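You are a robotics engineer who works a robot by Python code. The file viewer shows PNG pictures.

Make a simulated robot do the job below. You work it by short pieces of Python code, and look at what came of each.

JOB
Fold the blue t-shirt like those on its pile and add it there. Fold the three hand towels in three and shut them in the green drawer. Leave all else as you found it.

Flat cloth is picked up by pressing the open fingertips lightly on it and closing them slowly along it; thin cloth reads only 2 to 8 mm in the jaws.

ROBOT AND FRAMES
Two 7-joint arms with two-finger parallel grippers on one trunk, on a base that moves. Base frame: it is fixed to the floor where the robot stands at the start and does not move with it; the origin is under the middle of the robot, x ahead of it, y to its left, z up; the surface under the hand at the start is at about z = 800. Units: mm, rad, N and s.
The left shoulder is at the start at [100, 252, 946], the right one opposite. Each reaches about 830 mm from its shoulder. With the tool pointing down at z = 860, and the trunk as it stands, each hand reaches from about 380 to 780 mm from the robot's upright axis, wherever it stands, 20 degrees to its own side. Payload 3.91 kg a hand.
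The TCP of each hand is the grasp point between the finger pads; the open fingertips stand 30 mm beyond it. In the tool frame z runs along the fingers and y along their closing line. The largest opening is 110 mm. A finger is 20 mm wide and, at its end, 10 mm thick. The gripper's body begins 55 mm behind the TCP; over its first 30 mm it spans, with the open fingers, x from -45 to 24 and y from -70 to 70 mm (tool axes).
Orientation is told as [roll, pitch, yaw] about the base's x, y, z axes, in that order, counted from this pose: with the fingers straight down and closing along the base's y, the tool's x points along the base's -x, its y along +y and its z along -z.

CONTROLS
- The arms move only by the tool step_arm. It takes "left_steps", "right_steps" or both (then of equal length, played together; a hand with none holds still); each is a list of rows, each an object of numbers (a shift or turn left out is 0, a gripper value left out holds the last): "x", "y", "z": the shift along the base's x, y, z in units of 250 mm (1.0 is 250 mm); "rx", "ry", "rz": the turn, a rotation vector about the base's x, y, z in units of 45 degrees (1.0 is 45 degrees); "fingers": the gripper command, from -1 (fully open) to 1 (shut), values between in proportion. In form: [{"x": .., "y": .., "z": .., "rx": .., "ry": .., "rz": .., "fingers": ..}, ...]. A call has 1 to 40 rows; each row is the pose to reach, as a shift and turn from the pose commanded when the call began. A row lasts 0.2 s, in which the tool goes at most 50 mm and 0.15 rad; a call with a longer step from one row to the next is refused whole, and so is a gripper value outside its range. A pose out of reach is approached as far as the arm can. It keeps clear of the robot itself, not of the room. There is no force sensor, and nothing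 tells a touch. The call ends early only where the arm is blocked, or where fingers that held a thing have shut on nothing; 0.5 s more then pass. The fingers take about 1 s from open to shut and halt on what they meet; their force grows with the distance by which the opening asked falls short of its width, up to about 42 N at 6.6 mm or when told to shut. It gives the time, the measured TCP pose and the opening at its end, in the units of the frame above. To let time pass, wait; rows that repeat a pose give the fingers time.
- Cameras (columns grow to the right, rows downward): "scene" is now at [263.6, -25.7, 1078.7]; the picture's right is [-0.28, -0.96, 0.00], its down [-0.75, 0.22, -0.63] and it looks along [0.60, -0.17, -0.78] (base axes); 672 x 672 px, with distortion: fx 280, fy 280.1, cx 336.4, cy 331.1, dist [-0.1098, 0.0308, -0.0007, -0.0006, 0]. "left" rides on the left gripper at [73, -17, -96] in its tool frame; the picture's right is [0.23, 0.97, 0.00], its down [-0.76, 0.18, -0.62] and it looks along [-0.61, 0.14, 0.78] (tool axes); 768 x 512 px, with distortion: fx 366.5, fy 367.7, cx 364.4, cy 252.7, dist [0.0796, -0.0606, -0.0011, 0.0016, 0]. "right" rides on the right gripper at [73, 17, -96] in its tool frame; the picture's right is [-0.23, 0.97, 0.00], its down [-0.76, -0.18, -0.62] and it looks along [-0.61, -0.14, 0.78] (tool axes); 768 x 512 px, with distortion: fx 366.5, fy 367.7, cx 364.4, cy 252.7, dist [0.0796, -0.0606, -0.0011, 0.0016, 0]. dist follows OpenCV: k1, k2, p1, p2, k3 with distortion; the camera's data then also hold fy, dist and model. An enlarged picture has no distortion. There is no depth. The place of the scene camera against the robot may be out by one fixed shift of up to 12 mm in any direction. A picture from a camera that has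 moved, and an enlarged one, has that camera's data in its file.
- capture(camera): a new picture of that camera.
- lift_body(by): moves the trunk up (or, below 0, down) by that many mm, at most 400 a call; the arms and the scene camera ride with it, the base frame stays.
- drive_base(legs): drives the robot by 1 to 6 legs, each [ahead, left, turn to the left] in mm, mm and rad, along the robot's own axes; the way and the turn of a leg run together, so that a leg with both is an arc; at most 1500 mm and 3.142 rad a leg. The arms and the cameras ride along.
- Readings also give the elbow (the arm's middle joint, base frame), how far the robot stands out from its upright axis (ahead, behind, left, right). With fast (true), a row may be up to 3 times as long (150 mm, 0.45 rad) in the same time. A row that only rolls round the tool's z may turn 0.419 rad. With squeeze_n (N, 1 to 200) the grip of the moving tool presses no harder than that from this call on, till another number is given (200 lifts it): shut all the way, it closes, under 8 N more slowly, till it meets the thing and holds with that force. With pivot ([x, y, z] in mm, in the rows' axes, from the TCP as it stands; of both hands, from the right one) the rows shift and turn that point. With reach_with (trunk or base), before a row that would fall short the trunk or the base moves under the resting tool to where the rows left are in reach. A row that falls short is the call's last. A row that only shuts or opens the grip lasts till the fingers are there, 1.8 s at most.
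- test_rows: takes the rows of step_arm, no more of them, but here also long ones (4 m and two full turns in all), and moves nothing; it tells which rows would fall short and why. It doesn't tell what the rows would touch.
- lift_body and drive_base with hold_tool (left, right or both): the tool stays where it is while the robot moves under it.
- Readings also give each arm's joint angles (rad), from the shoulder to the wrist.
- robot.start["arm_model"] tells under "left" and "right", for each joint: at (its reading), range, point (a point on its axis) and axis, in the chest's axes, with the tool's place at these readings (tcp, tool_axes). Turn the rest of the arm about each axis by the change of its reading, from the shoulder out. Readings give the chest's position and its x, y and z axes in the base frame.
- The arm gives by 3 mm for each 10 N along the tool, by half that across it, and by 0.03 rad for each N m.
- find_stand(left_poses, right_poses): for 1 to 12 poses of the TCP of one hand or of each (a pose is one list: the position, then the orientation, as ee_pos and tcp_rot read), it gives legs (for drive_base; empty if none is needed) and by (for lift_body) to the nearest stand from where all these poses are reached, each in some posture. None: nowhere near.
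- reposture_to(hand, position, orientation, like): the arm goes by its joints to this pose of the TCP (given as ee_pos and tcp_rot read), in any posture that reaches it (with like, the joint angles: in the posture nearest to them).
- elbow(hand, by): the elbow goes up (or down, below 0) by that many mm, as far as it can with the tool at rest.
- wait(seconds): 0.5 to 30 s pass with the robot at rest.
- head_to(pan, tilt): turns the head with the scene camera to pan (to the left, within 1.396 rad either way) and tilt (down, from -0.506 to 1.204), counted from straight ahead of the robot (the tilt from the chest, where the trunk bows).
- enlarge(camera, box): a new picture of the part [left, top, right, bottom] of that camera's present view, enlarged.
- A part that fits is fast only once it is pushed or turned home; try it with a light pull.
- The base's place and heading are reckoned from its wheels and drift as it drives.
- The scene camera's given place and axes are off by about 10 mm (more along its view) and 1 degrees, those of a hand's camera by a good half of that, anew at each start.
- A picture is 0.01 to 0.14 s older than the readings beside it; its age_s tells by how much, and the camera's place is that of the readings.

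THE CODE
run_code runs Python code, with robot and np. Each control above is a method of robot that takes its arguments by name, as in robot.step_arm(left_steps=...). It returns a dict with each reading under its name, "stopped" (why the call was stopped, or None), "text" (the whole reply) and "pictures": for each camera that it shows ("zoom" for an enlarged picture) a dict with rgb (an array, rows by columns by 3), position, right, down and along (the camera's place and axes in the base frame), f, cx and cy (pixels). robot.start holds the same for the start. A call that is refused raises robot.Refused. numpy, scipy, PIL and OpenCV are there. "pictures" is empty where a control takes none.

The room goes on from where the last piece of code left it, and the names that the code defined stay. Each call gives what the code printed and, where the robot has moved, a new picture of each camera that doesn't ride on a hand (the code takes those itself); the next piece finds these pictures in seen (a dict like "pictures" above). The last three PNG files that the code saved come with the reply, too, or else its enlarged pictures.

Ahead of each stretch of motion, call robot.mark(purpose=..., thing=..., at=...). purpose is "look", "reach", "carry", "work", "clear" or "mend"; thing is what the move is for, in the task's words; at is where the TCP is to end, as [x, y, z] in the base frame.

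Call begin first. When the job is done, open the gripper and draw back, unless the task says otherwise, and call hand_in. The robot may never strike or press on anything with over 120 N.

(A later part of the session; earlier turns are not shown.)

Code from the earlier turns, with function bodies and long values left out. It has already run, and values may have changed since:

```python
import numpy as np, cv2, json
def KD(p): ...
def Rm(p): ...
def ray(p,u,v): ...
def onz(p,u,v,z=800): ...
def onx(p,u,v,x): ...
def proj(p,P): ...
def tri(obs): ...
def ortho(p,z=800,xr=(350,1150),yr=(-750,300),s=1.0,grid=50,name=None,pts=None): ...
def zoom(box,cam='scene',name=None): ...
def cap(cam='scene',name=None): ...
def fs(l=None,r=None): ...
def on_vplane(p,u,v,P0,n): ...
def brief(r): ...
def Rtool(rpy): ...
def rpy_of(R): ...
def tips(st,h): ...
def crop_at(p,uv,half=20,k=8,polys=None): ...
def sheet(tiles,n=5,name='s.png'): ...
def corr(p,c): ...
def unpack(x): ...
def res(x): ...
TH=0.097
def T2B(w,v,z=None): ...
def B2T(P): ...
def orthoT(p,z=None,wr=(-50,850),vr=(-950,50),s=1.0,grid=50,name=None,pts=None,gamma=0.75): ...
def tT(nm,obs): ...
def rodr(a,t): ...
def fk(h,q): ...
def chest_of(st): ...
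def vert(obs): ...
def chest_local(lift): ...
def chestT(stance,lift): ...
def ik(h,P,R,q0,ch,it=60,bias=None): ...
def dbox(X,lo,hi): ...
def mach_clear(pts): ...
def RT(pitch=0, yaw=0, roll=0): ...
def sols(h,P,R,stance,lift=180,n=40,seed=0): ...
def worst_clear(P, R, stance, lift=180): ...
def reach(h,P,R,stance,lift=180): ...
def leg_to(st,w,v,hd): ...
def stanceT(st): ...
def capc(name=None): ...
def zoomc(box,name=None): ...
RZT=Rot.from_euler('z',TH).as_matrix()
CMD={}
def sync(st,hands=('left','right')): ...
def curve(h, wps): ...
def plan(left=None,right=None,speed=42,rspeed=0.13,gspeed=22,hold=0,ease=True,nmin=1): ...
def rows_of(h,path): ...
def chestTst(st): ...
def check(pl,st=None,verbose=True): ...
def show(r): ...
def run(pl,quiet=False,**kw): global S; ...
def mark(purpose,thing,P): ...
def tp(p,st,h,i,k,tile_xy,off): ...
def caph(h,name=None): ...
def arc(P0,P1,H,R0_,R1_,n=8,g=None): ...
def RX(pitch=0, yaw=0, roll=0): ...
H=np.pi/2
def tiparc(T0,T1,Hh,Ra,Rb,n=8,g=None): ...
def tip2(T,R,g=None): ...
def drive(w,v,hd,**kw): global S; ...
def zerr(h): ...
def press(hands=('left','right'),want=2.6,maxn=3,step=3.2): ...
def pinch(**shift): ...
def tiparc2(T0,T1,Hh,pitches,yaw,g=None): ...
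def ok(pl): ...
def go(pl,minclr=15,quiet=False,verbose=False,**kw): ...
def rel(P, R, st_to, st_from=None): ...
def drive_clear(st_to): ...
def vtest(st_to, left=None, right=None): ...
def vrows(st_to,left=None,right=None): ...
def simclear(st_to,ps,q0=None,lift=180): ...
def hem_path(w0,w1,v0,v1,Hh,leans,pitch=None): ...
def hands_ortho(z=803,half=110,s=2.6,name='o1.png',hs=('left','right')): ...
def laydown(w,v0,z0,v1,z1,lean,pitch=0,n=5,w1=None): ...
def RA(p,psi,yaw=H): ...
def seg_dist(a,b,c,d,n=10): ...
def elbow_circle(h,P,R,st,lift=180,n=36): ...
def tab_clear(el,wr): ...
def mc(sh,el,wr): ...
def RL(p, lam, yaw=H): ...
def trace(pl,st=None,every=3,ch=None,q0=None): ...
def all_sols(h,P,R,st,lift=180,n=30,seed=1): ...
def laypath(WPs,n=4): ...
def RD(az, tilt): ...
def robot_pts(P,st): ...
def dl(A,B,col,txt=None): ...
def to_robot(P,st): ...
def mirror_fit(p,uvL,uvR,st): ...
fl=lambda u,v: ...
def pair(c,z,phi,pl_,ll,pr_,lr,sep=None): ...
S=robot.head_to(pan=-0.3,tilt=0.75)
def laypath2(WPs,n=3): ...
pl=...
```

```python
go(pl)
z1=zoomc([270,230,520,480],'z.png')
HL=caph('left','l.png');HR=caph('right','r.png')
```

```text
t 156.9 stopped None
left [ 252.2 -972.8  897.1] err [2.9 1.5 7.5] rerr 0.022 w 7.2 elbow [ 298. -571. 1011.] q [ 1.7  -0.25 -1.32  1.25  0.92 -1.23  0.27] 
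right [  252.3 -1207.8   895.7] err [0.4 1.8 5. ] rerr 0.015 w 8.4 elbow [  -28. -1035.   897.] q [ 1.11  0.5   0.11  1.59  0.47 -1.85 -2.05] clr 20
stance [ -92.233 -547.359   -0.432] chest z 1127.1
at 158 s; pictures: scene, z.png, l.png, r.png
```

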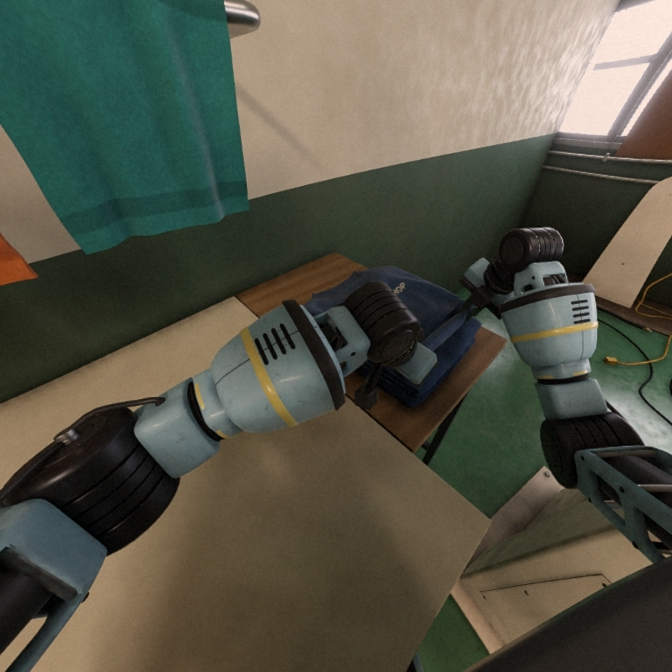

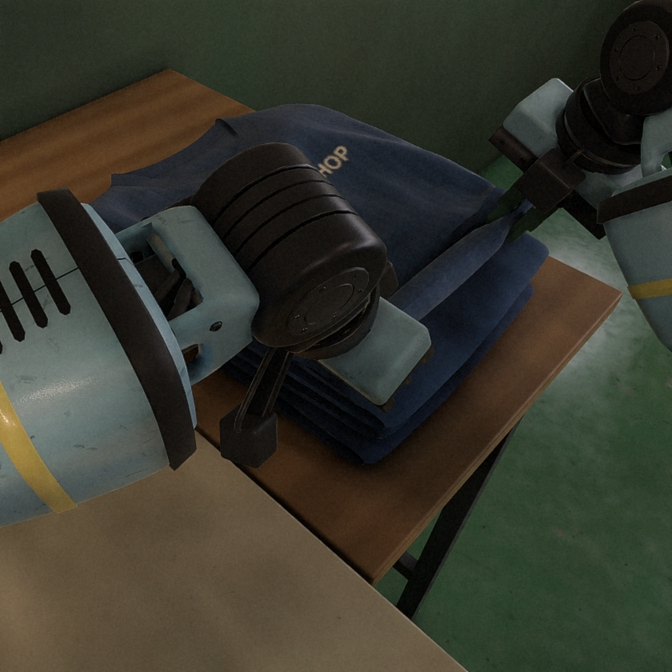

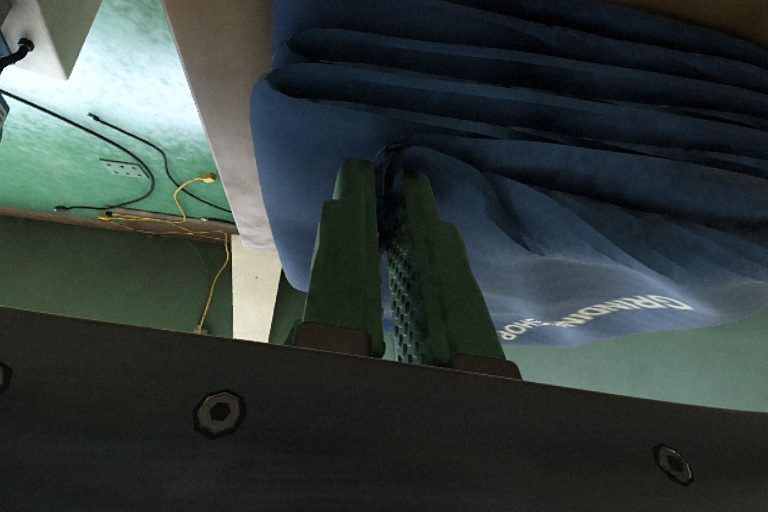

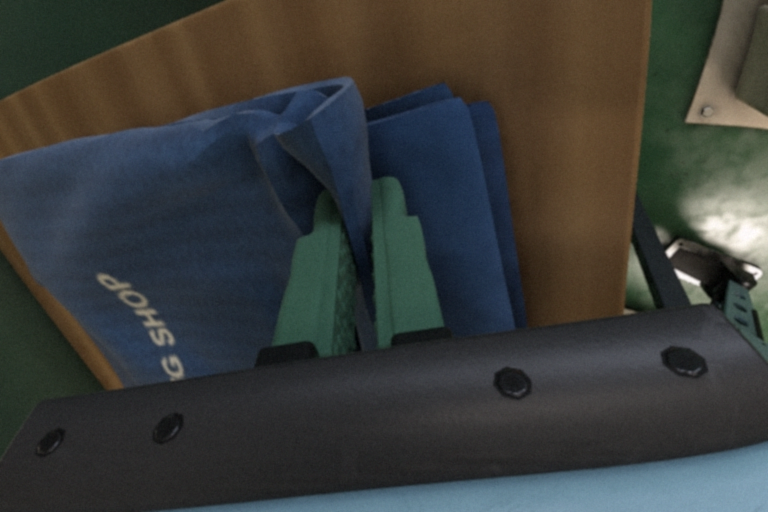

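```python
mark('clear','blue t-shirt',(270,-960,960))
pl=plan(left=[tip2((249,-990,877),RL(0.03,0.55,-H),0),tip2((241,-990,877),RL(0.0,0.55,-H),0),tip2((232,-990,879),RL(-0.03,0.55,-H),34),tip2((214,-988,890),RL(-0.12,0.55,-H),46),tip2((222,-975,935),RL(0.0,0.55,-H),46)],
        right=[tip2((261,-1215,873),RL(0.35,0.18),0),tip2((254,-1215,873),RL(0.32,0.18),0),tip2((245,-1215,875),RL(0.29,0.18),34),tip2((230,-1213,886),RL(0.25,0.18),46),tip2((280,-1195,935),RL(0.55,0.2),46)],speed=13,gspeed=11)
go(pl,verbose=True,minclr=12)
z1=zoomc([270,230,520,480],'z.png')
HL=caph('left','l.png');HR=caph('right','r.png')
```

```text
left 13 rows; ik err 0.0 machine clear 345 elbow end [ 303. -575. 1036.] min z 1009 q [ 1.77 -0.26 -1.24  1.37  1.   -1.38  0.36]
right 13 rows; ik err 0.0 machine clear 1 elbow end [  -39. -1051.   912.] min z 900 q [ 1.13  0.58  0.07  1.74  0.62 -1.8  -1.89]
every row is in reach
Traceback (most recent call last):
  File "code88", line 4, in <module>
    go(pl,verbose=True,minclr=12)
    ~~^^^^^^^^^^^^^^^^^^^^^^^^^^^
  File "code47", line 14, in go
    if not o or cl<minclr: raise RuntimeError(f'not run: {t}; clear {cl:.0f}')
                           ^^^^^^^^^^^^^^^^^^^^^^^^^^^^^^^^^^^^^^^^^^^^^^^^^^^
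RuntimeError: not run: every row is in reach; clear 1
at 158 s; pictures: scene
```

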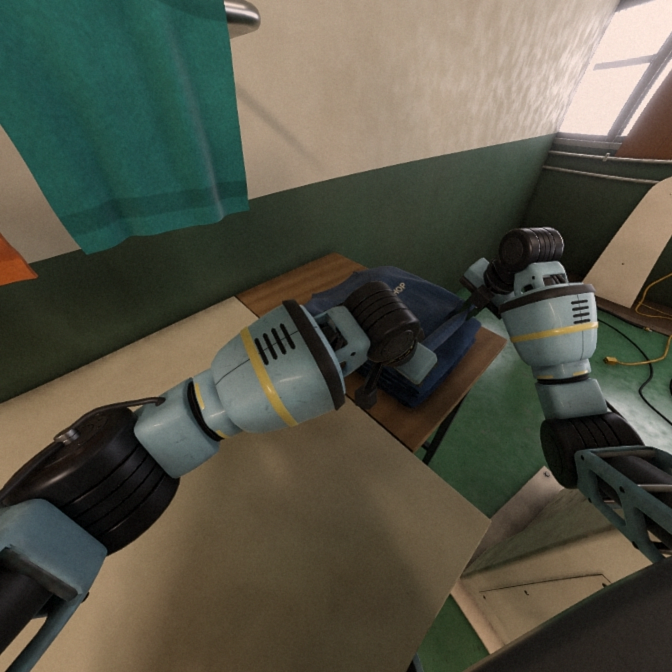

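```python
pl=plan(left=[tip2((249,-990,877),RL(0.03,0.55,-H),0),tip2((242,-990,877),RL(0.0,0.55,-H),0),tip2((230,-990,879),RL(-0.03,0.55,-H),40),tip2((220,-986,905),RL(-0.08,0.55,-H),50),tip2((240,-970,945),RL(0.05,0.55,-H),50)],
        right=[tip2((261,-1215,872),RL(0.36,0.2),0),tip2((256,-1215,872),RL(0.35,0.2),0),tip2((247,-1215,874),RL(0.34,0.24),44),tip2((262,-1210,905),RL(0.42,0.32),56),tip2((335,-1190,950),RL(0.65,0.36),56)],speed=15,gspeed=11)
trace({'right':pl['right']},every=1)
go(pl,minclr=10)
z1=zoomc([270,230,520,480],'z.png')
HL=caph('left','l.png');HR=caph('right','r.png')
```

```text
right
  0 [  252. -1209.   896.] [ 1.11  0.51  0.1   1.59  0.46 -1.85 -2.06] el [  -28. -1034.   899.] wr [  187. -1174.  1071.] 0 20
  1 [  247. -1209.   900.] [ 1.1   0.51  0.1   1.61  0.46 -1.86 -2.05] el [  -31. -1035.   898.] wr [  183. -1171.  1074.] 0 19
  2 [  243. -1209.   900.] [ 1.09  0.52  0.11  1.63  0.45 -1.87 -2.05] el [  -35. -1035.   897.] wr [  179. -1170.  1075.] 0 18
  3 [  240. -1209.   900.] [ 1.08  0.52  0.11  1.64  0.45 -1.87 -2.05] el [  -37. -1035.   896.] wr [  177. -1168.  1075.] 0 17
  4 [  238. -1208.   901.] [ 1.08  0.52  0.11  1.66  0.44 -1.87 -2.04] el [  -39. -1035.   895.] wr [  176. -1166.  1075.] 0 16
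  5 [  237. -1208.   901.] [ 1.07  0.53  0.1   1.66  0.44 -1.87 -2.04] el [  -40. -1035.   895.] wr [  176. -1163.  1075.] 0 15
  6 [  239. -1206.   907.] [ 1.07  0.52  0.1   1.7   0.42 -1.86 -2.02] el [  -40. -1034.   893.] wr [  174. -1157.  1079.] 0 15
  7 [  246. -1203.   924.] [ 1.09  0.51  0.09  1.73  0.4  -1.86 -2.  ] el [  -35. -1034.   895.] wr [  175. -1146.  1091.] 0 18
  8 [  254. -1199.   935.] [ 1.1   0.5   0.09  1.75  0.39 -1.85 -1.98] el [  -30. -1032.   896.] wr [  177. -1139.  1098.] 0 20
  9 [  263. -1195.   945.] [ 1.11  0.49  0.09  1.76  0.38 -1.83 -1.97] el [  -24. -1030.   897.] wr [  180. -1134.  1104.] 0 22
  10 [  273. -1192.   953.] [ 1.13  0.47  0.08  1.76  0.37 -1.81 -1.95] el [  -17. -1027.   898.] wr [  184. -1129.  1109.] 0 24
  11 [  286. -1188.   961.] [ 1.15  0.45  0.07  1.76  0.36 -1.78 -1.93] el [   -9. -1024.   899.] wr [  191. -1124.  1112.] 0 27
  12 [  299. -1184.   967.] [ 1.17  0.43  0.06  1.75  0.34 -1.75 -1.92] el [   -1. -1021.   900.] wr [  199. -1119.  1114.] 0 29
  13 [  312. -1181.   971.] [ 1.18  0.41  0.05  1.73  0.33 -1.71 -1.9 ] el [    6. -1017.   901.] wr [  206. -1115.  1114.] 0 31
  14 [  318. -1179.   972.] [ 1.19  0.4   0.04  1.73  0.32 -1.7  -1.9 ] el [    9. -1015.   901.] wr [  210. -1112.  1114.] 0 32
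t 161.1 stopped None
left [ 238.2 -953.2  971.3] err [-0.5  1.1  0.8] rerr 0.005 w 51.1 elbow [ 313. -569. 1045.] q [ 1.8  -0.22 -1.24  1.4   1.   -1.39  0.35] 
right [  317.5 -1178.7   972.5] err [-0.5  0.7  0.1] rerr 0.003 w 56.0 elbow [   10. -1013.   900.] q [ 1.18  0.39  0.05  1.74  0.3  -1.7  -1.9 ] clr 32
stance [ -92.243 -547.459   -0.434] chest z 1128.0
at 161 s; pictures: scene, z.png, l.png, r.png
```

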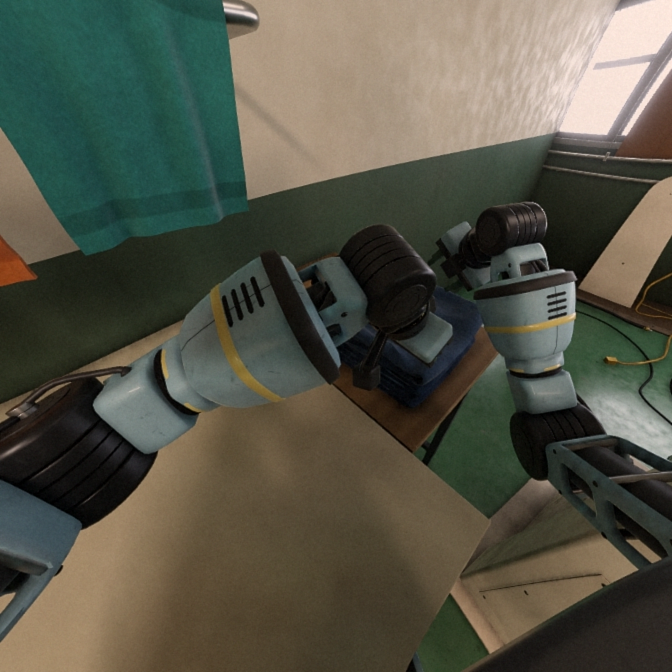

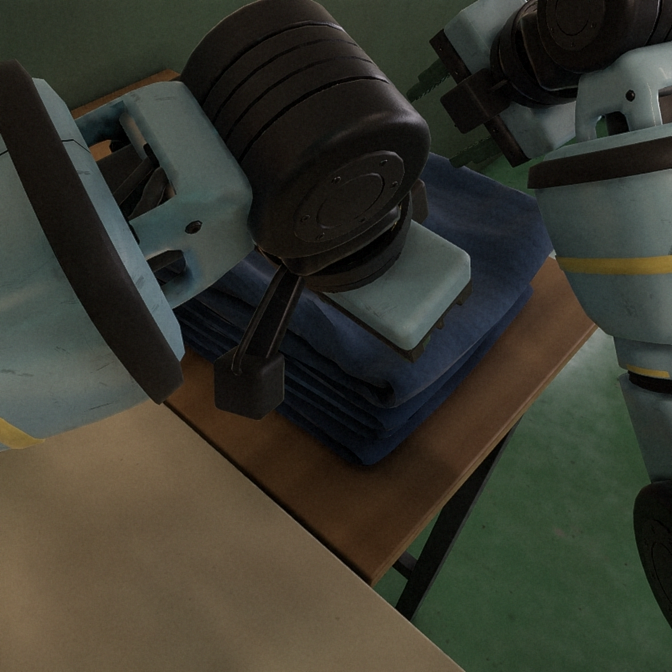

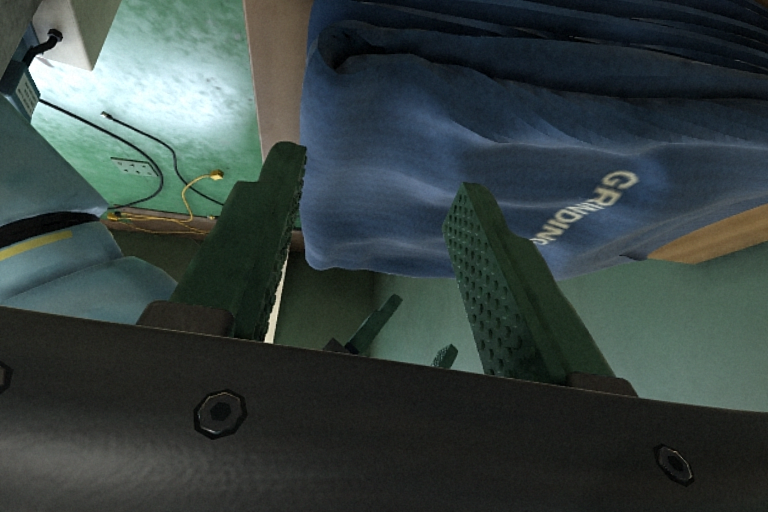

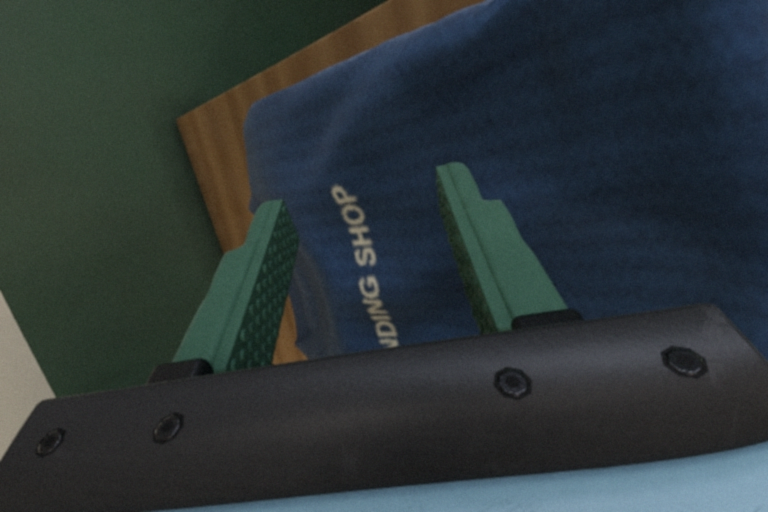

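```python
mark('clear','blue t-shirt',(330,-880,1010))
pl=plan(left=[tip2((300,-830,975),RL(0.5,0.45,-H),50),tip2((420,-660,1000),RL(1.0,0.38,-H),50)],
        right=[tip2((345,-1060,985),RL(0.85,0.3),50),tip2((350,-880,1000),RL(1.05,0.25),50)],speed=42)
trace(pl,every=4)
go(pl)
z1=zoomc([280,230,510,440],'z.png')
orthoT(z1,z=862,name='o1.png',s=1.6,wr=(130,650),vr=(-1350,-870));
```

```text
left
  0 [ 243. -938.  974.] [ 1.82 -0.19 -1.26  1.46  0.98 -1.43  0.37] el [ 321. -561. 1049.] wr [ 226. -841. 1137.] 0 354
  4 [ 298. -794. 1002.] [ 1.95  0.14 -1.38  2.03  0.83 -1.73  0.46] el [ 383. -468. 1086.] wr [ 206. -713. 1147.] 0 389
  8 [ 386. -662. 1015.] [ 2.03  0.57 -1.55  2.38  0.55 -1.75  0.35] el [ 407. -330. 1109.] wr [ 241. -591. 1116.] 0 487
  9 [ 397. -649. 1015.] [ 2.04  0.62 -1.57  2.4   0.5  -1.74  0.33] el [ 405. -313. 1110.] wr [ 248. -578. 1110.] 0 499
right
  0 [  319. -1165.   977.] [ 1.17  0.37  0.05  1.78  0.3  -1.71 -1.88] el [   12. -1008.   896.] wr [  208. -1099.  1116.] 0 34
  4 [  324. -1028.  1006.] [ 1.07  0.19 -0.05  2.14  0.2  -1.78 -1.68] el [  24. -945.  860.] wr [ 184. -973. 1123.] 0 44
  8 [ 325. -888. 1014.] [ 0.96  0.01 -0.36  2.35 -0.08 -1.76 -1.5 ] el [  28. -871.  834.] wr [ 167. -840. 1108.] 0 47
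  9 [ 325. -873. 1014.] [ 0.95 -0.01 -0.4   2.36 -0.12 -1.75 -1.48] el [  28. -863.  832.] wr [ 165. -826. 1106.] 0 47
time_s: 163.0
left_ee_pos: [853.0, -535.2, 1006.8]
left_tcp_rot: [0.721, -0.335, -1.752]
left_width: 51.1
left_joint angles: [1.967, 0.248, -1.408, 2.152, 0.77, -1.768, 0.447]
left_elbow: [899.2, -208.1, 1090.0]
right_ee_pos: [881.9, -769.7, 1013.0]
right_tcp_rot: [-0.941, 0.173, 1.442]
right_width: 50.0
right_joint angles: [1.051, 0.14, -0.112, 2.215, 0.148, -1.794, -1.637]
right_elbow: [582.9, -733.1, 853.1]
left joints allow a turn about the tool's z of: [4.014, -2.793]
right joints allow a turn about the tool's z of: [1.222, -2.443]
trunk travel left (down, up): [-383.0, 132.0]
robot x, y, heading: [425.6, -366.2, -0.335]
stands out: [610.0, 300.0, 370.0, 350.0]
chest position: [472.3, -384.4, 1127.7]
chest axes: [[0.8331, -0.2841, -0.4746], [0.3228, 0.9465, 0.0002], [0.4491, -0.1534, 0.8802]]
head pan, tilt: [-0.3, 0.752]
stopped in row 8 (right hand): the arm was blocked; the commanded pose is now the measured one
t 163.0 stopped stopped in row 8 (right hand): the arm was blocked; the commanded pose is now the measured one
left [ 316.8 -757.1 1006.8] err [0. 0. 0.] rerr 0.0 w 51.1 elbow [ 394. -436. 1090.] q [ 1.97  0.25 -1.41  2.15  0.77 -1.77  0.45] 
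right [ 322.8 -993.3 1013. ] err [0. 0. 0.] rerr 0.0 w 50.0 elbow [  29. -928.  853.] q [ 1.05  0.14 -0.11  2.22  0.15 -1.79 -1.64] clr 45
stance [ -92.243 -547.459   -0.432] chest z 1127.7
at 163 s; pictures: scene, z.png, o1.png
```

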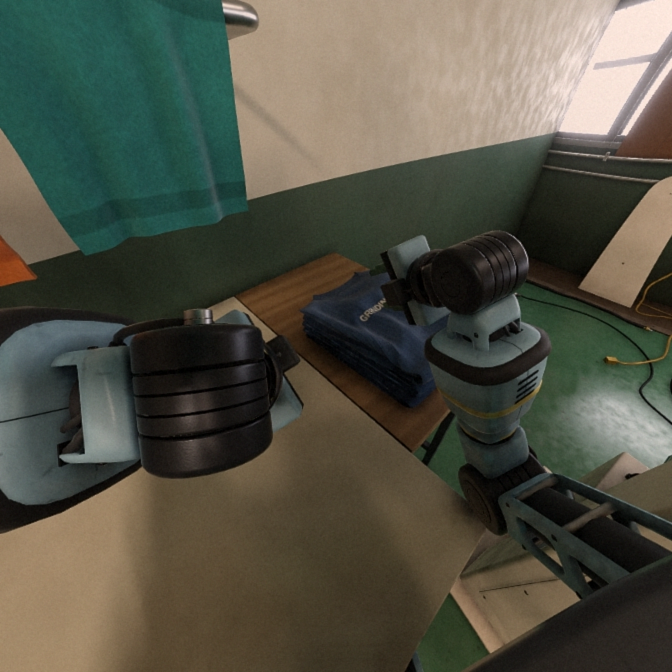

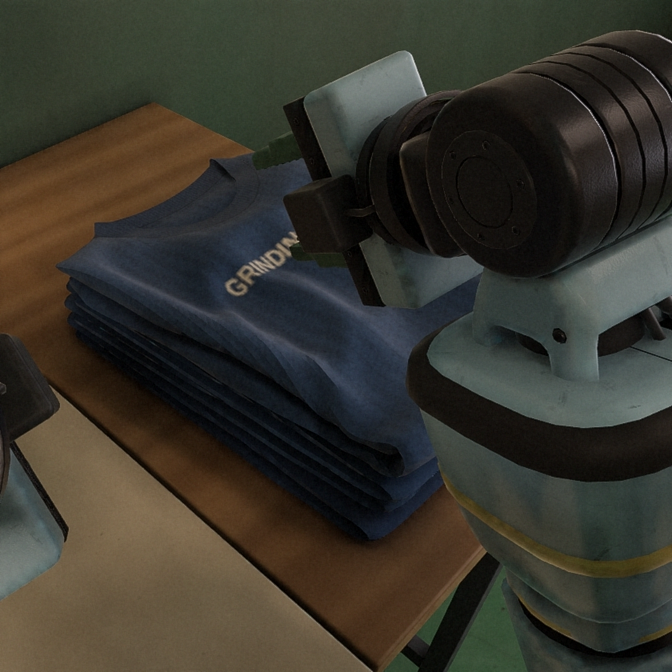

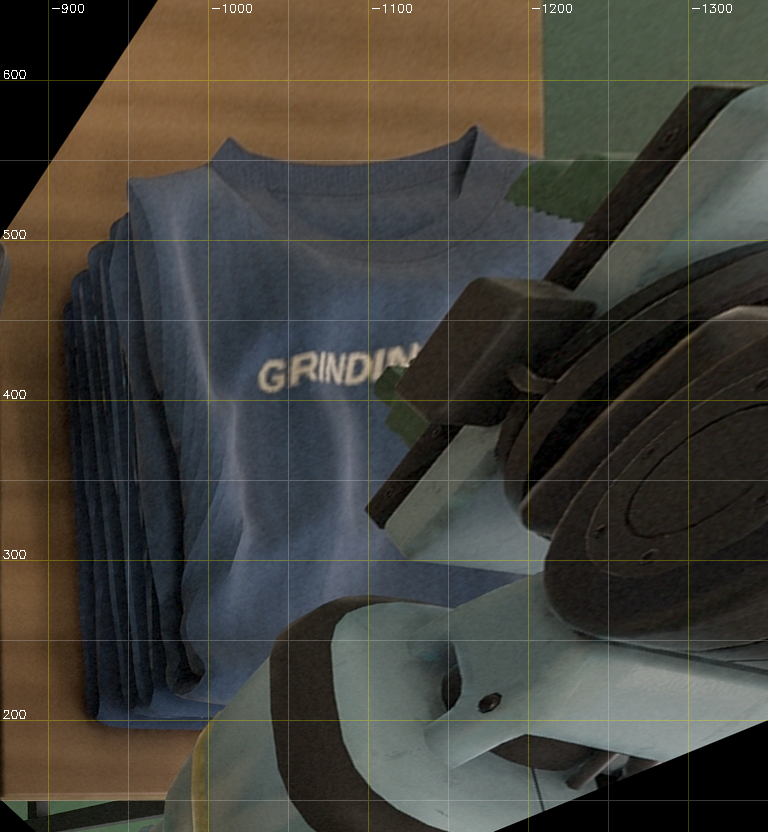

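```python
def body_clear(pts):
    # arm links against table tops, side table, pile and bench (link radius about 62)
    seg=np.vstack([np.linspace(pts[1],pts[3],7)[2:],np.linspace(pts[3],pts[5],8)])
    boxes=[([0,-900,765],[790,0,797]),([145,-1320,765],[790,-900,797]),([205,-1270,797],[570,-955,875]),([60,25,600],[790,1500,900])]
    return min(dbox(seg,np.array(a,float),np.array(b,float)).min() for a,b in boxes)-62
def predict(pl,st=None):
    st=st or S; ch=chestTst(st); out={}
    for h,path in pl.items():
        q=np.array(st[h+'_joint angles']); m=1e9; b=1e9; em=0
        for P,R,g in path:
            q,e,pts=ik(h,P,R,q,ch); m=min(m,mach_clear(pts)); b=min(b,body_clear(pts)); em=max(em,e)
        out[h]=dict(n=len(path),mach=round(m),table=round(b),err=round(em),elbow=pts[3].round().tolist(),q=q.round(2).tolist())
    return out
def go(pl,minclr=15,mintab=25,quiet=False,verbose=False,**kw):
    o,t=ok(pl); pr=predict(pl)
    if verbose: print(pr)
    if not o or min(p['mach'] for p in pr.values())<minclr or min(p['table'] for p in pr.values())<mintab: raise RuntimeError(f'not run: {t}; {pr}')
    r=run(pl,quiet=quiet,**kw)
    if r['stopped']: raise RuntimeError('stopped')
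    for h in pl:
        if np.linalg.norm(B2T(r[h+'_ee_pos'])-CMD[h][0])>9:
            print(r['text'][:500]); sync(r,pl.keys()); raise RuntimeError('fell short')
    return r
pl=plan(left=[tip2((380,-700,1040),RL(0.95,0.38,-H),50),tip2((425,-650,1070),RL(1.15,0.38,-H),50)],
        right=[tip2((400,-1000,1090),RL(1.15,0.27),50),tip2((420,-900,1135),RL(1.3,0.27),50)],speed=36)
trace({'right':pl['right']},every=1); print(predict(pl),ok(pl))
```

```text
right
  0 [ 331. -993. 1027.] [ 1.09  0.13 -0.11  2.2   0.15 -1.78 -1.63] el [  39. -929.  861.] wr [ 183. -940. 1133.] 0 46
  1 [ 347. -993. 1054.] [ 1.15  0.11 -0.11  2.16  0.15 -1.76 -1.62] el [  57. -930.  874.] wr [ 192. -941. 1151.] 0 47
  2 [ 364. -993. 1083.] [ 1.21  0.09 -0.11  2.12  0.14 -1.71 -1.61] el [  73. -929.  888.] wr [ 202. -941. 1168.] 0 47
  3 [ 375. -992. 1104.] [ 1.24  0.07 -0.11  2.09  0.14 -1.66 -1.6 ] el [  83. -927.  895.] wr [ 207. -941. 1178.] 0 47
  4 [ 383. -977. 1120.] [ 1.27  0.04 -0.14  2.09  0.1  -1.64 -1.58] el [  93. -919.  902.] wr [ 212. -926. 1186.] 0 47
  5 [ 389. -944. 1133.] [ 1.28 -0.02 -0.21  2.11  0.03 -1.63 -1.53] el [ 103. -902.  905.] wr [ 215. -893. 1192.] 0 47
  6 [ 392. -910. 1141.] [ 1.28 -0.07 -0.28  2.13 -0.06 -1.63 -1.48] el [ 109. -884.  904.] wr [ 216. -859. 1193.] 0 47
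  7 [ 392. -892. 1143.] [ 1.27 -0.09 -0.32  2.14 -0.1  -1.62 -1.46] el [ 111. -874.  903.] wr [ 216. -841. 1192.] 0 47
{'left': {'n': 8, 'mach': 415, 'table': 238, 'err': 0, 'elbow': [403.0, -307.0, 1145.0], 'q': [2.15, 0.64, -1.51, 2.44, 0.52, -1.81, 0.25]}, 'right': {'n': 8, 'mach': 46, 'table': 8, 'err': 0, 'elbow': [111.0, -874.0, 903.0], 'q': [1.27, -0.09, -0.32, 2.14, -0.1, -1.62, -1.46]}} (True, 'every row is in reach')
at 163 s; pictures: scene
```

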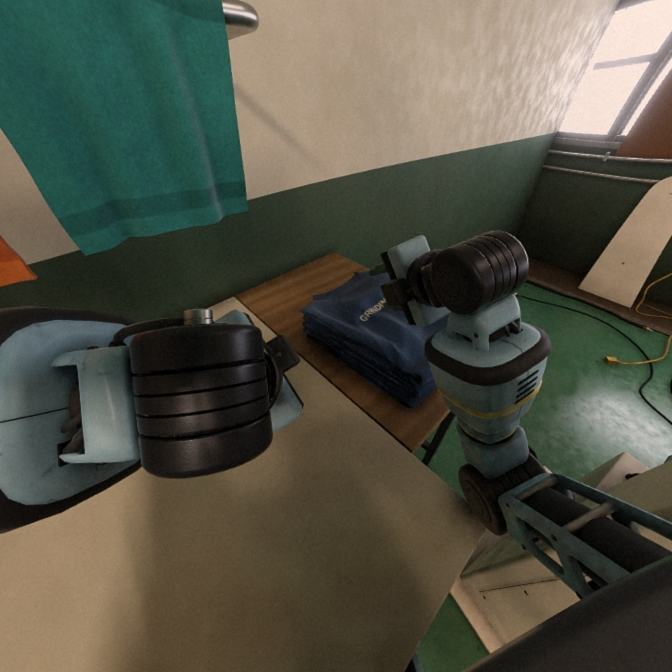

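```python
mark('mend','blue t-shirt',(400,-900,1175))
pl=plan(left=[tip2((385,-705,1040),RL(0.9,0.38,-H),50),tip2((435,-660,1070),RL(1.05,0.38,-H),50)],
        right=[tip2((405,-1000,1110),RL(1.15,0.27),50),tip2((430,-905,1170),RL(1.3,0.27),50)],speed=36)
go(pl,mintab=5,verbose=True)
z1=zoomc([280,230,510,440],'z.png')
orthoT(z1,z=862,name='o1.png',s=1.6,wr=(130,650),vr=(-1350,-870));
```

```text
{'left': {'n': 9, 'mach': 414, 'table': 237, 'err': 0, 'elbow': [404.0, -308.0, 1141.0], 'q': [2.13, 0.63, -1.44, 2.36, 0.63, -1.75, 0.21]}, 'right': {'n': 9, 'mach': 46, 'table': 8, 'err': 0, 'elbow': [133.0, -883.0, 934.0], 'q': [1.39, -0.1, -0.3, 2.07, -0.07, -1.66, -1.45]}}
t 165.3 stopped None
left [ 410.7 -649.6 1084.2] err [-0.1 -0.7  0.3] rerr 0.009 w 51.1 elbow [ 403. -305. 1157.] q [ 2.19  0.64 -1.5   2.36  0.66 -1.71  0.26] 
right [ 403.1 -897.  1177.5] err [ 1.   0.  -0.2] rerr 0.005 w 50.0 elbow [ 134. -883.  935.] q [ 1.39 -0.1  -0.3   2.07 -0.07 -1.67 -1.45] clr 47
stance [ -92.243 -547.459   -0.434] chest z 1127.8
at 165 s; pictures: scene, z.png, o1.png
```

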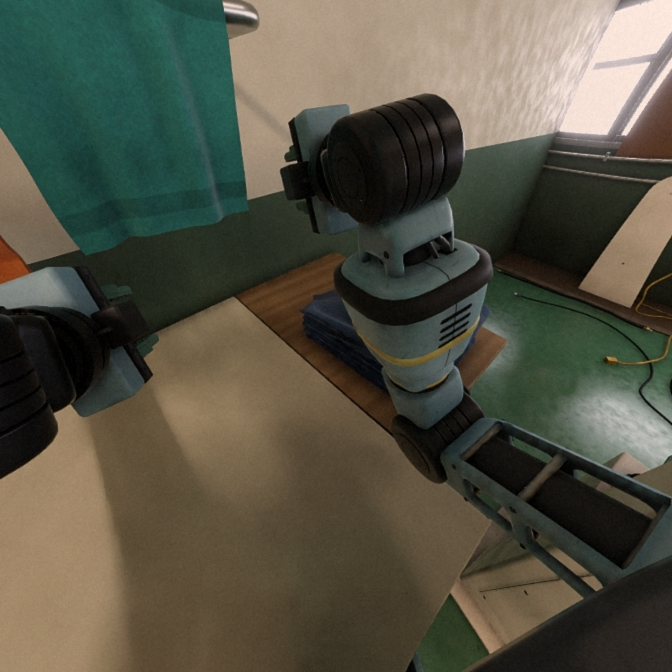

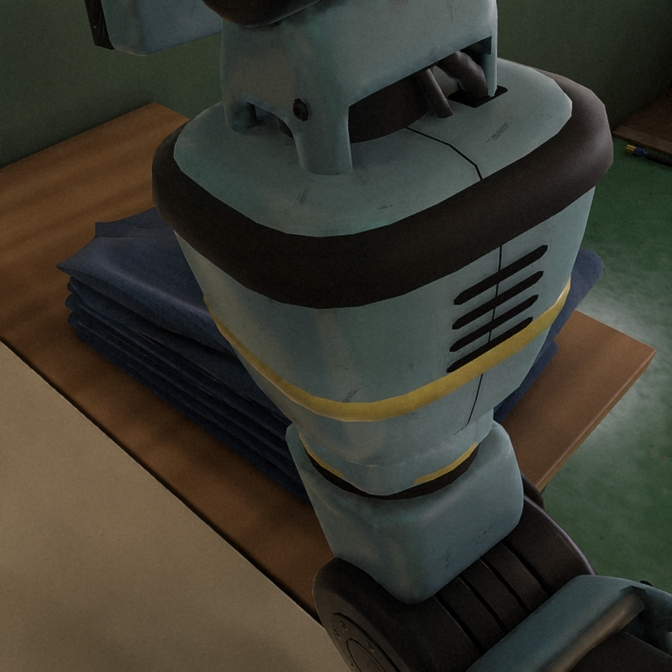

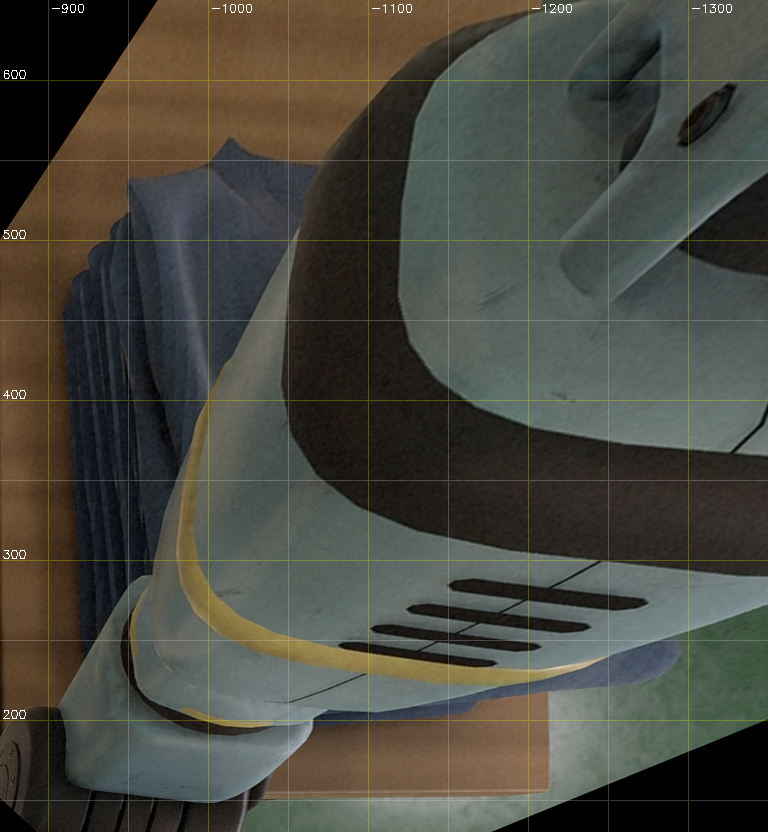

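```python
def legs_to(path):
    st={'robot x, y, heading':S['robot x, y, heading']}; out=[]
    for w,v,hd in path:
        out.append(leg_to(st,w,v,hd)); p=T2B(w,v); st={'robot x, y, heading':[p[0],p[1],hd+TH]}
    return out
def drive2(path,**kw):
    global S
    S=robot.drive_base(legs=legs_to(path),**kw)
    if S['stopped']: print(S['text'])
    sync(S); show(S)
print(drive_clear((-185,-465,-0.33)))
mark('reach','white hand towel',(500,-100,1115))
drive2([(-185,-465,-0.33),(-265,-195,0.0)])
S=robot.head_to(pan=-0.25,tilt=0.35)
T0=capc(); T0z=zoomc([130,60,560,490],'z.png')
HL=caph('left','l.png');HR=caph('right','r.png')
```

```text
48.64028166708678
t 168.9 stopped None
left [ 228.2  -65.8 1084.3] err [0. 0. 0.] rerr 0.0 w 51.1 elbow [  76.  242. 1157.] q [ 2.19  0.64 -1.5   2.36  0.66 -1.71  0.26] 
right [ 325.  -294.6 1177. ] err [0. 0. 0.] rerr 0.0 w 50.0 elbow [  75. -396.  934.] q [ 1.39 -0.1  -0.3   2.07 -0.07 -1.67 -1.45] clr 392
stance [-268.24  -187.823    0.009] chest z 1127.9
at 170 s; pictures: scene, z.png, l.png, r.png
```

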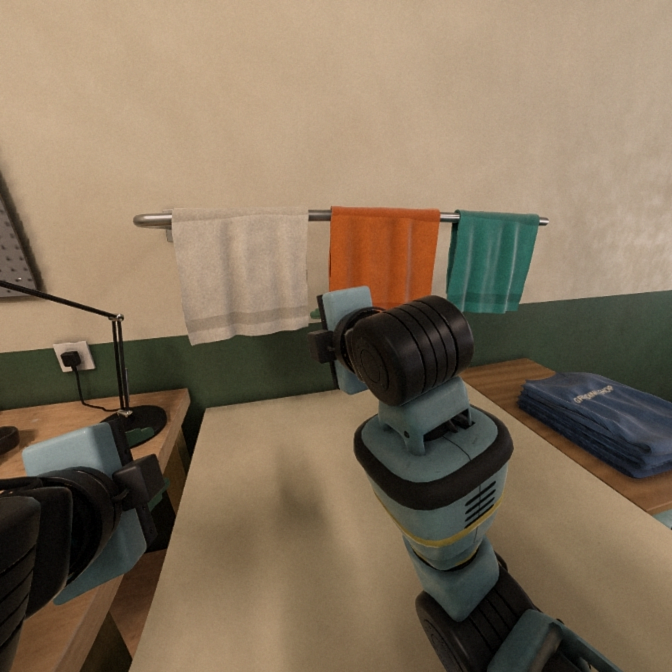

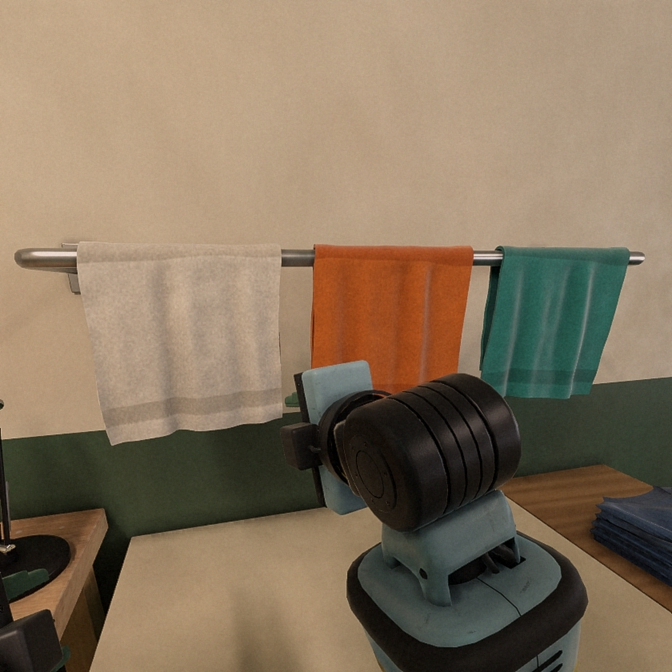

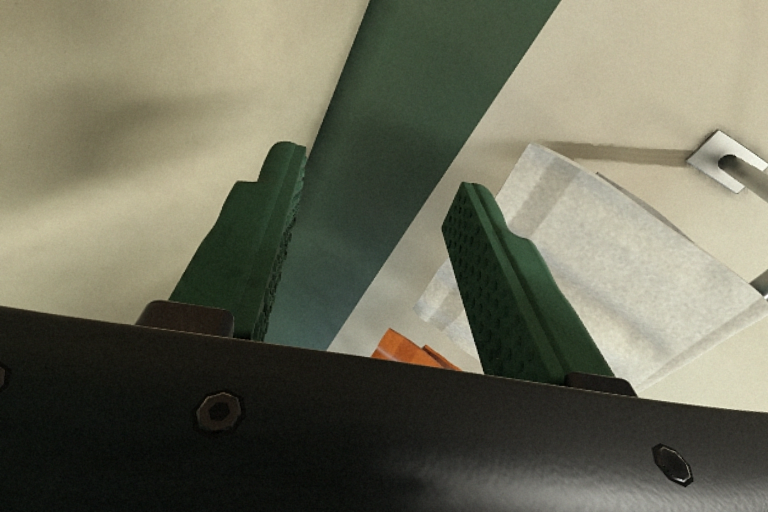

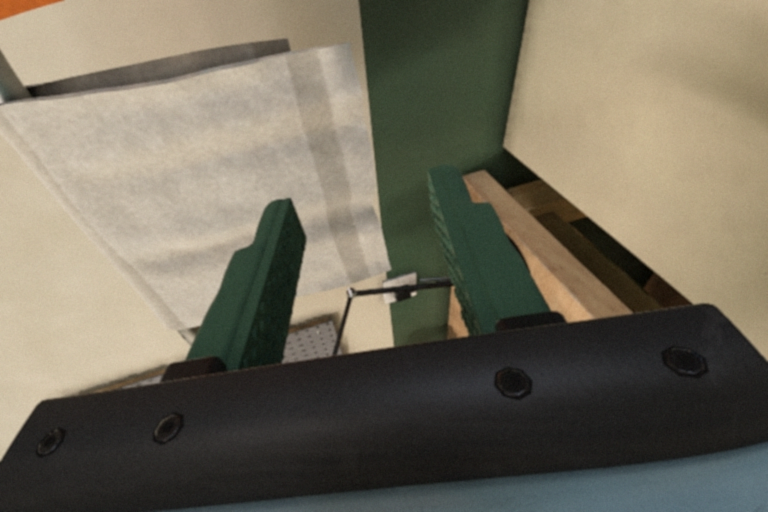

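```python
def tT2(nm,obs):
    X,r=tri(obs); print(nm,B2T(X).round(),np.round(r,1)); return B2T(X)
tT2('BL',[(T0z,111,445),(HL,530,143),(HR,390,269)])
tT2('BR',[(T0z,283,418),(HL,413,312),(HR,349,42)])
tT2('TR',[(T0z,281,247),(HR,2,108)])
d=ray(HR,288,39); o=HR['position']
for vv in (-315,-325): print('back corner R',B2T(on_vplane(HR,288,39,T2B(500,vv,0),RZT@[0,1,0])).round())
tT2('back corner L',[(HL,597,172),(T0z,103,380)])
print('table BL',B2T(onz(T0z,132,537,797)).round())
zp=zoomc([500,340,672,512],'z.png'); orthoT(zp,z=866,name='o1.png',s=1.6,wr=(130,650),vr=(-1350,-870));
```

```text
BL [ 505.  -67. 1117.] [1.8 2.3 2.9]
BR [ 508. -297. 1132.] [2.  1.  1.3]
TR [ 523. -303. 1355.] [5.6 5.6]
back corner R [ 478. -315. 1173.]
back corner R [ 442. -325. 1176.]
back corner L [ 557.  -62. 1188.] [6.2 6.2]
table BL [783.  11. 797.]
at 170 s; pictures: z.png, o1.png
```

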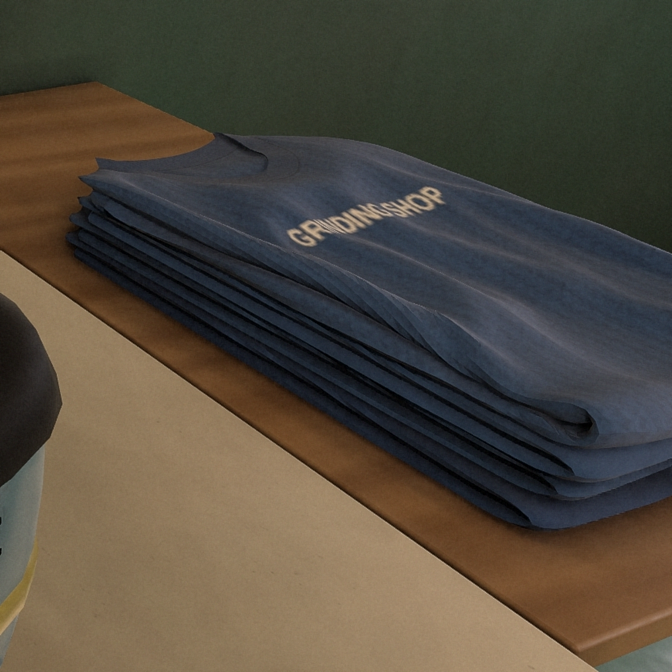

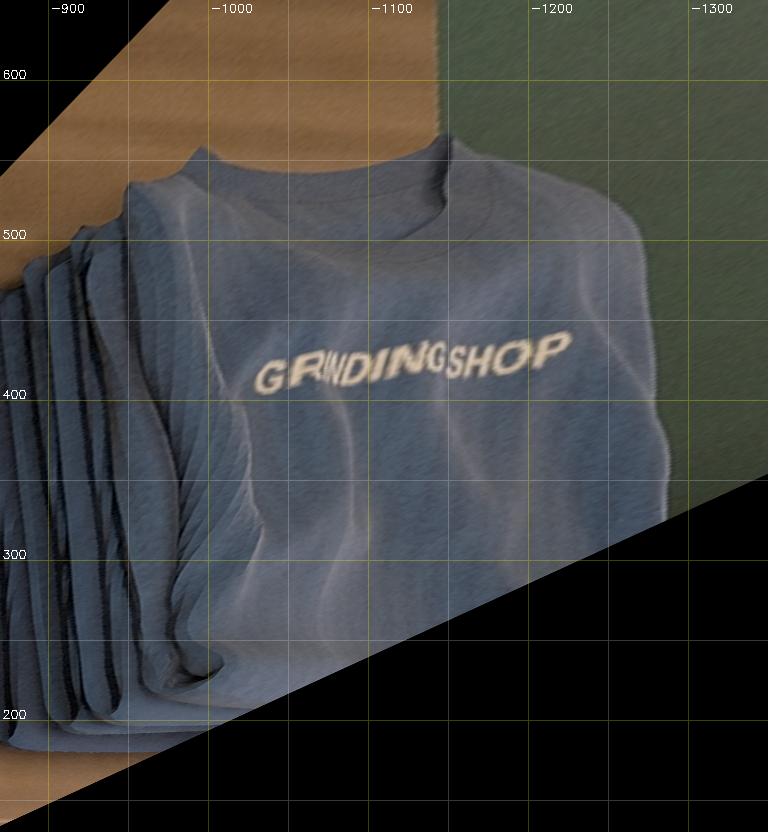

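```python
def both(w,vc,z,p,g=None,half=90,dz=(0,0),dw=(0,0),lam=0.0):
    return tip2((w+dw[0],vc+half,z+dz[0]),RL(p,lam,-H),g),tip2((w+dw[1],vc-half,z+dz[1]),RL(p,lam,H),g)
def plan2(K,**kw): return plan(left=[k[0] for k in K],right=[k[1] for k in K],**kw)
vc=-182
K=[both(440,vc,1075,2.0,50),both(528,vc,1135,2.2,50),both(513,vc,1155,2.2,0),both(400,vc,1190,1.8),both(225,vc,1240,1.1),both(345,vc,1235,1.15),both(190,vc,1060,0.7),both(40,vc,915,0.05),both(135,vc,812,-0.45)]
pl=plan2(K,speed=48,rspeed=0.14)
qr=all_sols('right',CMD['right'][0],CMD['right'][1],stanceT(S))
q0=min(qr,key=lambda o:abs(o[1][3][2]-1130))[0]; print(q0)
trace(pl,every=4,q0={'left':S['left_joint angles'],'right':q0})
print(robot.test_rows(left_steps=rows_of('left',[(k[0][0],k[0][1],40) for k in K]))['text'])
```

```text
[ 2.092  0.638 -1.256  2.078  0.509 -1.419 -0.41 ]
left
  0 [ 234.  -68. 1081.] [ 2.19  0.63 -1.53  2.36  0.59 -1.71  0.26] el [  78.  240. 1154.] wr [  62.  -68. 1162.] 0 835
  4 [ 304.  -84. 1065.] [ 2.12  0.54 -1.78  2.15 -0.01 -1.62  0.29] el [  94.  214. 1129.] wr [ 114.  -89. 1072.] 0 832
  8 [ 402.  -92. 1063.] [ 2.05  0.4  -1.94  1.67 -0.52 -1.45  0.47] el [ 112.  171. 1104.] wr [225. -93. 991.] 0 872
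  12 [ 503.  -92. 1123.] [ 2.05  0.19 -1.94  1.04 -0.71 -1.23  0.74] el [ 127.  102. 1104.] wr [ 349.  -92. 1011.] 0 886
  16 [ 442.  -92. 1158.] [ 2.18  0.38 -1.86  1.54 -0.43 -1.29  0.43] el [ 113.  164. 1148.] wr [ 270.  -92. 1077.] 0 886
  20 [ 301.  -92. 1211.] [ 2.42  0.55 -1.64  2.13  0.31 -1.55  0.06] el [  76.  215. 1220.] wr [ 111.  -92. 1210.] 0 828
  24 [ 199.  -92. 1253.] [ 2.59  0.53 -1.33  2.17  1.07 -1.77 -0.05] el [  52.  210. 1275.] wr [  27.  -92. 1332.] 0 815
  28 [ 316.  -92. 1245.] [ 2.48  0.49 -1.42  1.84  0.93 -1.53 -0.26] el [  74.  197. 1248.] wr [ 145.  -92. 1327.] 0 850
  32 [ 216.  -92. 1131.] [ 2.38  0.54 -1.41  2.17  1.16 -1.71 -0.01] el [  78.  213. 1217.] wr [  77.  -92. 1261.] 0 820
  36 [ 103.  -92. 1025.] [ 2.23  0.52 -1.41  2.41  1.43 -1.76  0.27] el [  93.  208. 1173.] wr [  23.  -92. 1197.] 0 802
  40 [ 40. -92. 935.] [ 2.01  0.53 -1.49  2.4   1.57 -1.64  0.28] el [  96.  211. 1103.] wr [  39.  -92. 1125.] 0 806
  44 [131. -92. 848.] [ 1.83  0.48 -1.56  1.78  1.73 -1.63 -0.28] el [  95.  195. 1046.] wr [ 206.  -92. 1023.] 0 864
  45 [148. -92. 839.] [ 1.81  0.45 -1.56  1.67  1.76 -1.65 -0.35] el [  98.  185. 1041.] wr [ 231.  -92. 1010.] 0 875
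right
  0 [ 325. -293. 1163.] [ 2.06  0.64 -1.28  2.09  0.43 -1.41 -0.38] el [  86. -612. 1125.] wr [ 142. -319. 1206.] 0 337
  4 [ 349. -279. 1080.] [ 1.82  0.58 -1.45  2.02 -0.25 -1.34 -0.11] el [  88. -594. 1050.] wr [ 161. -295. 1066.] 0 349
  8 [ 406. -272. 1063.] [ 1.73  0.44 -1.51  1.65 -0.75 -1.26  0.19] el [  98. -551. 1016.] wr [ 230. -274.  989.] 0 376
  12 [ 503. -272. 1123.] [ 1.84  0.22 -1.51  1.05 -1.01 -1.07  0.56] el [ 124. -480. 1047.] wr [ 349. -272. 1011.] 0 392
  16 [ 442. -272. 1158.] [ 1.86  0.39 -1.41  1.54 -0.64 -1.14  0.12] el [ 114. -537. 1059.] wr [ 270. -272. 1077.] 0 384
  20 [ 301. -272. 1211.] [ 2.    0.47 -1.2   2.12  0.1  -1.66 -0.33] el [ 110. -563. 1109.] wr [ 111. -272. 1210.] 0 372
  24 [ 199. -272. 1253.] [ 2.39  0.44 -1.12  2.17  0.94 -1.97 -0.15] el [  93. -555. 1229.] wr [  27. -272. 1332.] 0 372
  28 [ 316. -272. 1245.] [ 2.31  0.44 -1.21  1.84  0.8  -1.69 -0.36] el [ 102. -552. 1205.] wr [ 145. -272. 1327.] 0 376
  32 [ 216. -272. 1131.] [ 2.17  0.47 -1.18  2.17  1.03 -1.92 -0.09] el [ 108. -562. 1161.] wr [  77. -272. 1261.] 0 372
  36 [ 103. -272. 1025.] [ 2.02  0.45 -1.22  2.4   1.35 -1.97  0.27] el [ 113. -555. 1113.] wr [  23. -272. 1197.] 0 376
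  40 [  40. -272.  935.] [ 1.77  0.47 -1.28  2.39  1.5  -1.87  0.31] el [ 100. -561. 1038.] wr [  39. -272. 1125.] 0 371
  44 [ 131. -272.  848.] [ 1.64  0.45 -1.33  1.78  1.6  -1.8  -0.23] el [  88. -556.  996.] wr [ 206. -272. 1023.] 0 371
  45 [ 148. -272.  839.] [ 1.64  0.42 -1.33  1.67  1.62 -1.81 -0.31] el [  91. -547.  994.] wr [ 231. -272. 1010.] 0 377
every row is in reach
at 170 s; pictures: scene
```

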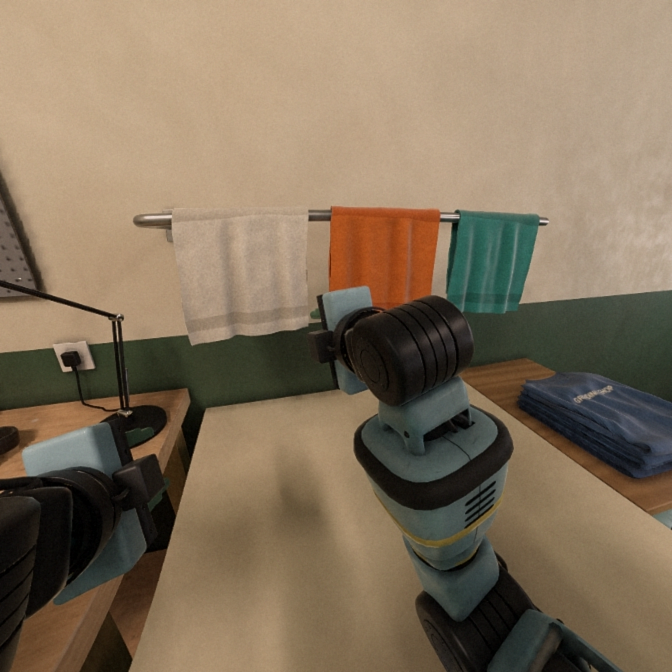

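```python
show(S)
```

```text
t 170.2 stopped None
left [ 228.5  -66.7 1084.1] err [ 0.3 -0.8 -0.2] rerr 0.002 w 51.1 elbow [  76.  242. 1157.] q [ 2.19  0.64 -1.5   2.36  0.66 -1.71  0.26] 
right [ 325.4 -295.2 1177. ] err [ 0.4 -0.6  0. ] rerr 0.002 w 50.0 elbow [  75. -396.  934.] q [ 1.39 -0.1  -0.3   2.07 -0.07 -1.67 -1.45] clr 391
stance [-268.16  -188.032    0.009] chest z 1127.9
at 170 s; pictures: none, as the robot has not moved
```

```python
pS=capc('s.png'); pL=caph('left','l.png'); pR=caph('right','r.png')
print(CMD['left'][0],CMD['right'][0])
print(S['text'][:1500])
```

```text
[ 228.208  -65.83  1084.3  ] [ 325.009 -294.58  1177.   ]
time_s: 170.2
left_ee_pos: [698.3, 143.4, 1084.1]
left_tcp_rot: [1.08, -0.194, -1.373]
left_width: 51.1
left_joint angles: [2.194, 0.641, -1.497, 2.361, 0.658, -1.714, 0.258]
left_elbow: [517.0, 436.0, 1156.9]
right_ee_pos: [816.9, -74.7, 1177.0]
right_tcp_rot: [-1.307, 0.073, 1.84]
right_width: 50.0
right_joint angles: [1.391, -0.098, -0.302, 2.07, -0.072, -1.667, -1.452]
right_elbow: [577.8, -198.9, 934.0]
trunk travel left (down, up): [-383.0, 132.0]
robot x, y, heading: [215.7, -25.5, 0.106]
stands out: [630.0, 300.0, 490.0, 310.0]
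chest position: [263.7, -20.4, 1127.9]
chest axes: [[0.8751, 0.0928, -0.475], [-0.1054, 0.9944, 0.0], [0.4723, 0.0501, 0.88]]
head pan, tilt: [-0.25, 0.351]
at 170 s; pictures: s.png, l.png, r.png
```

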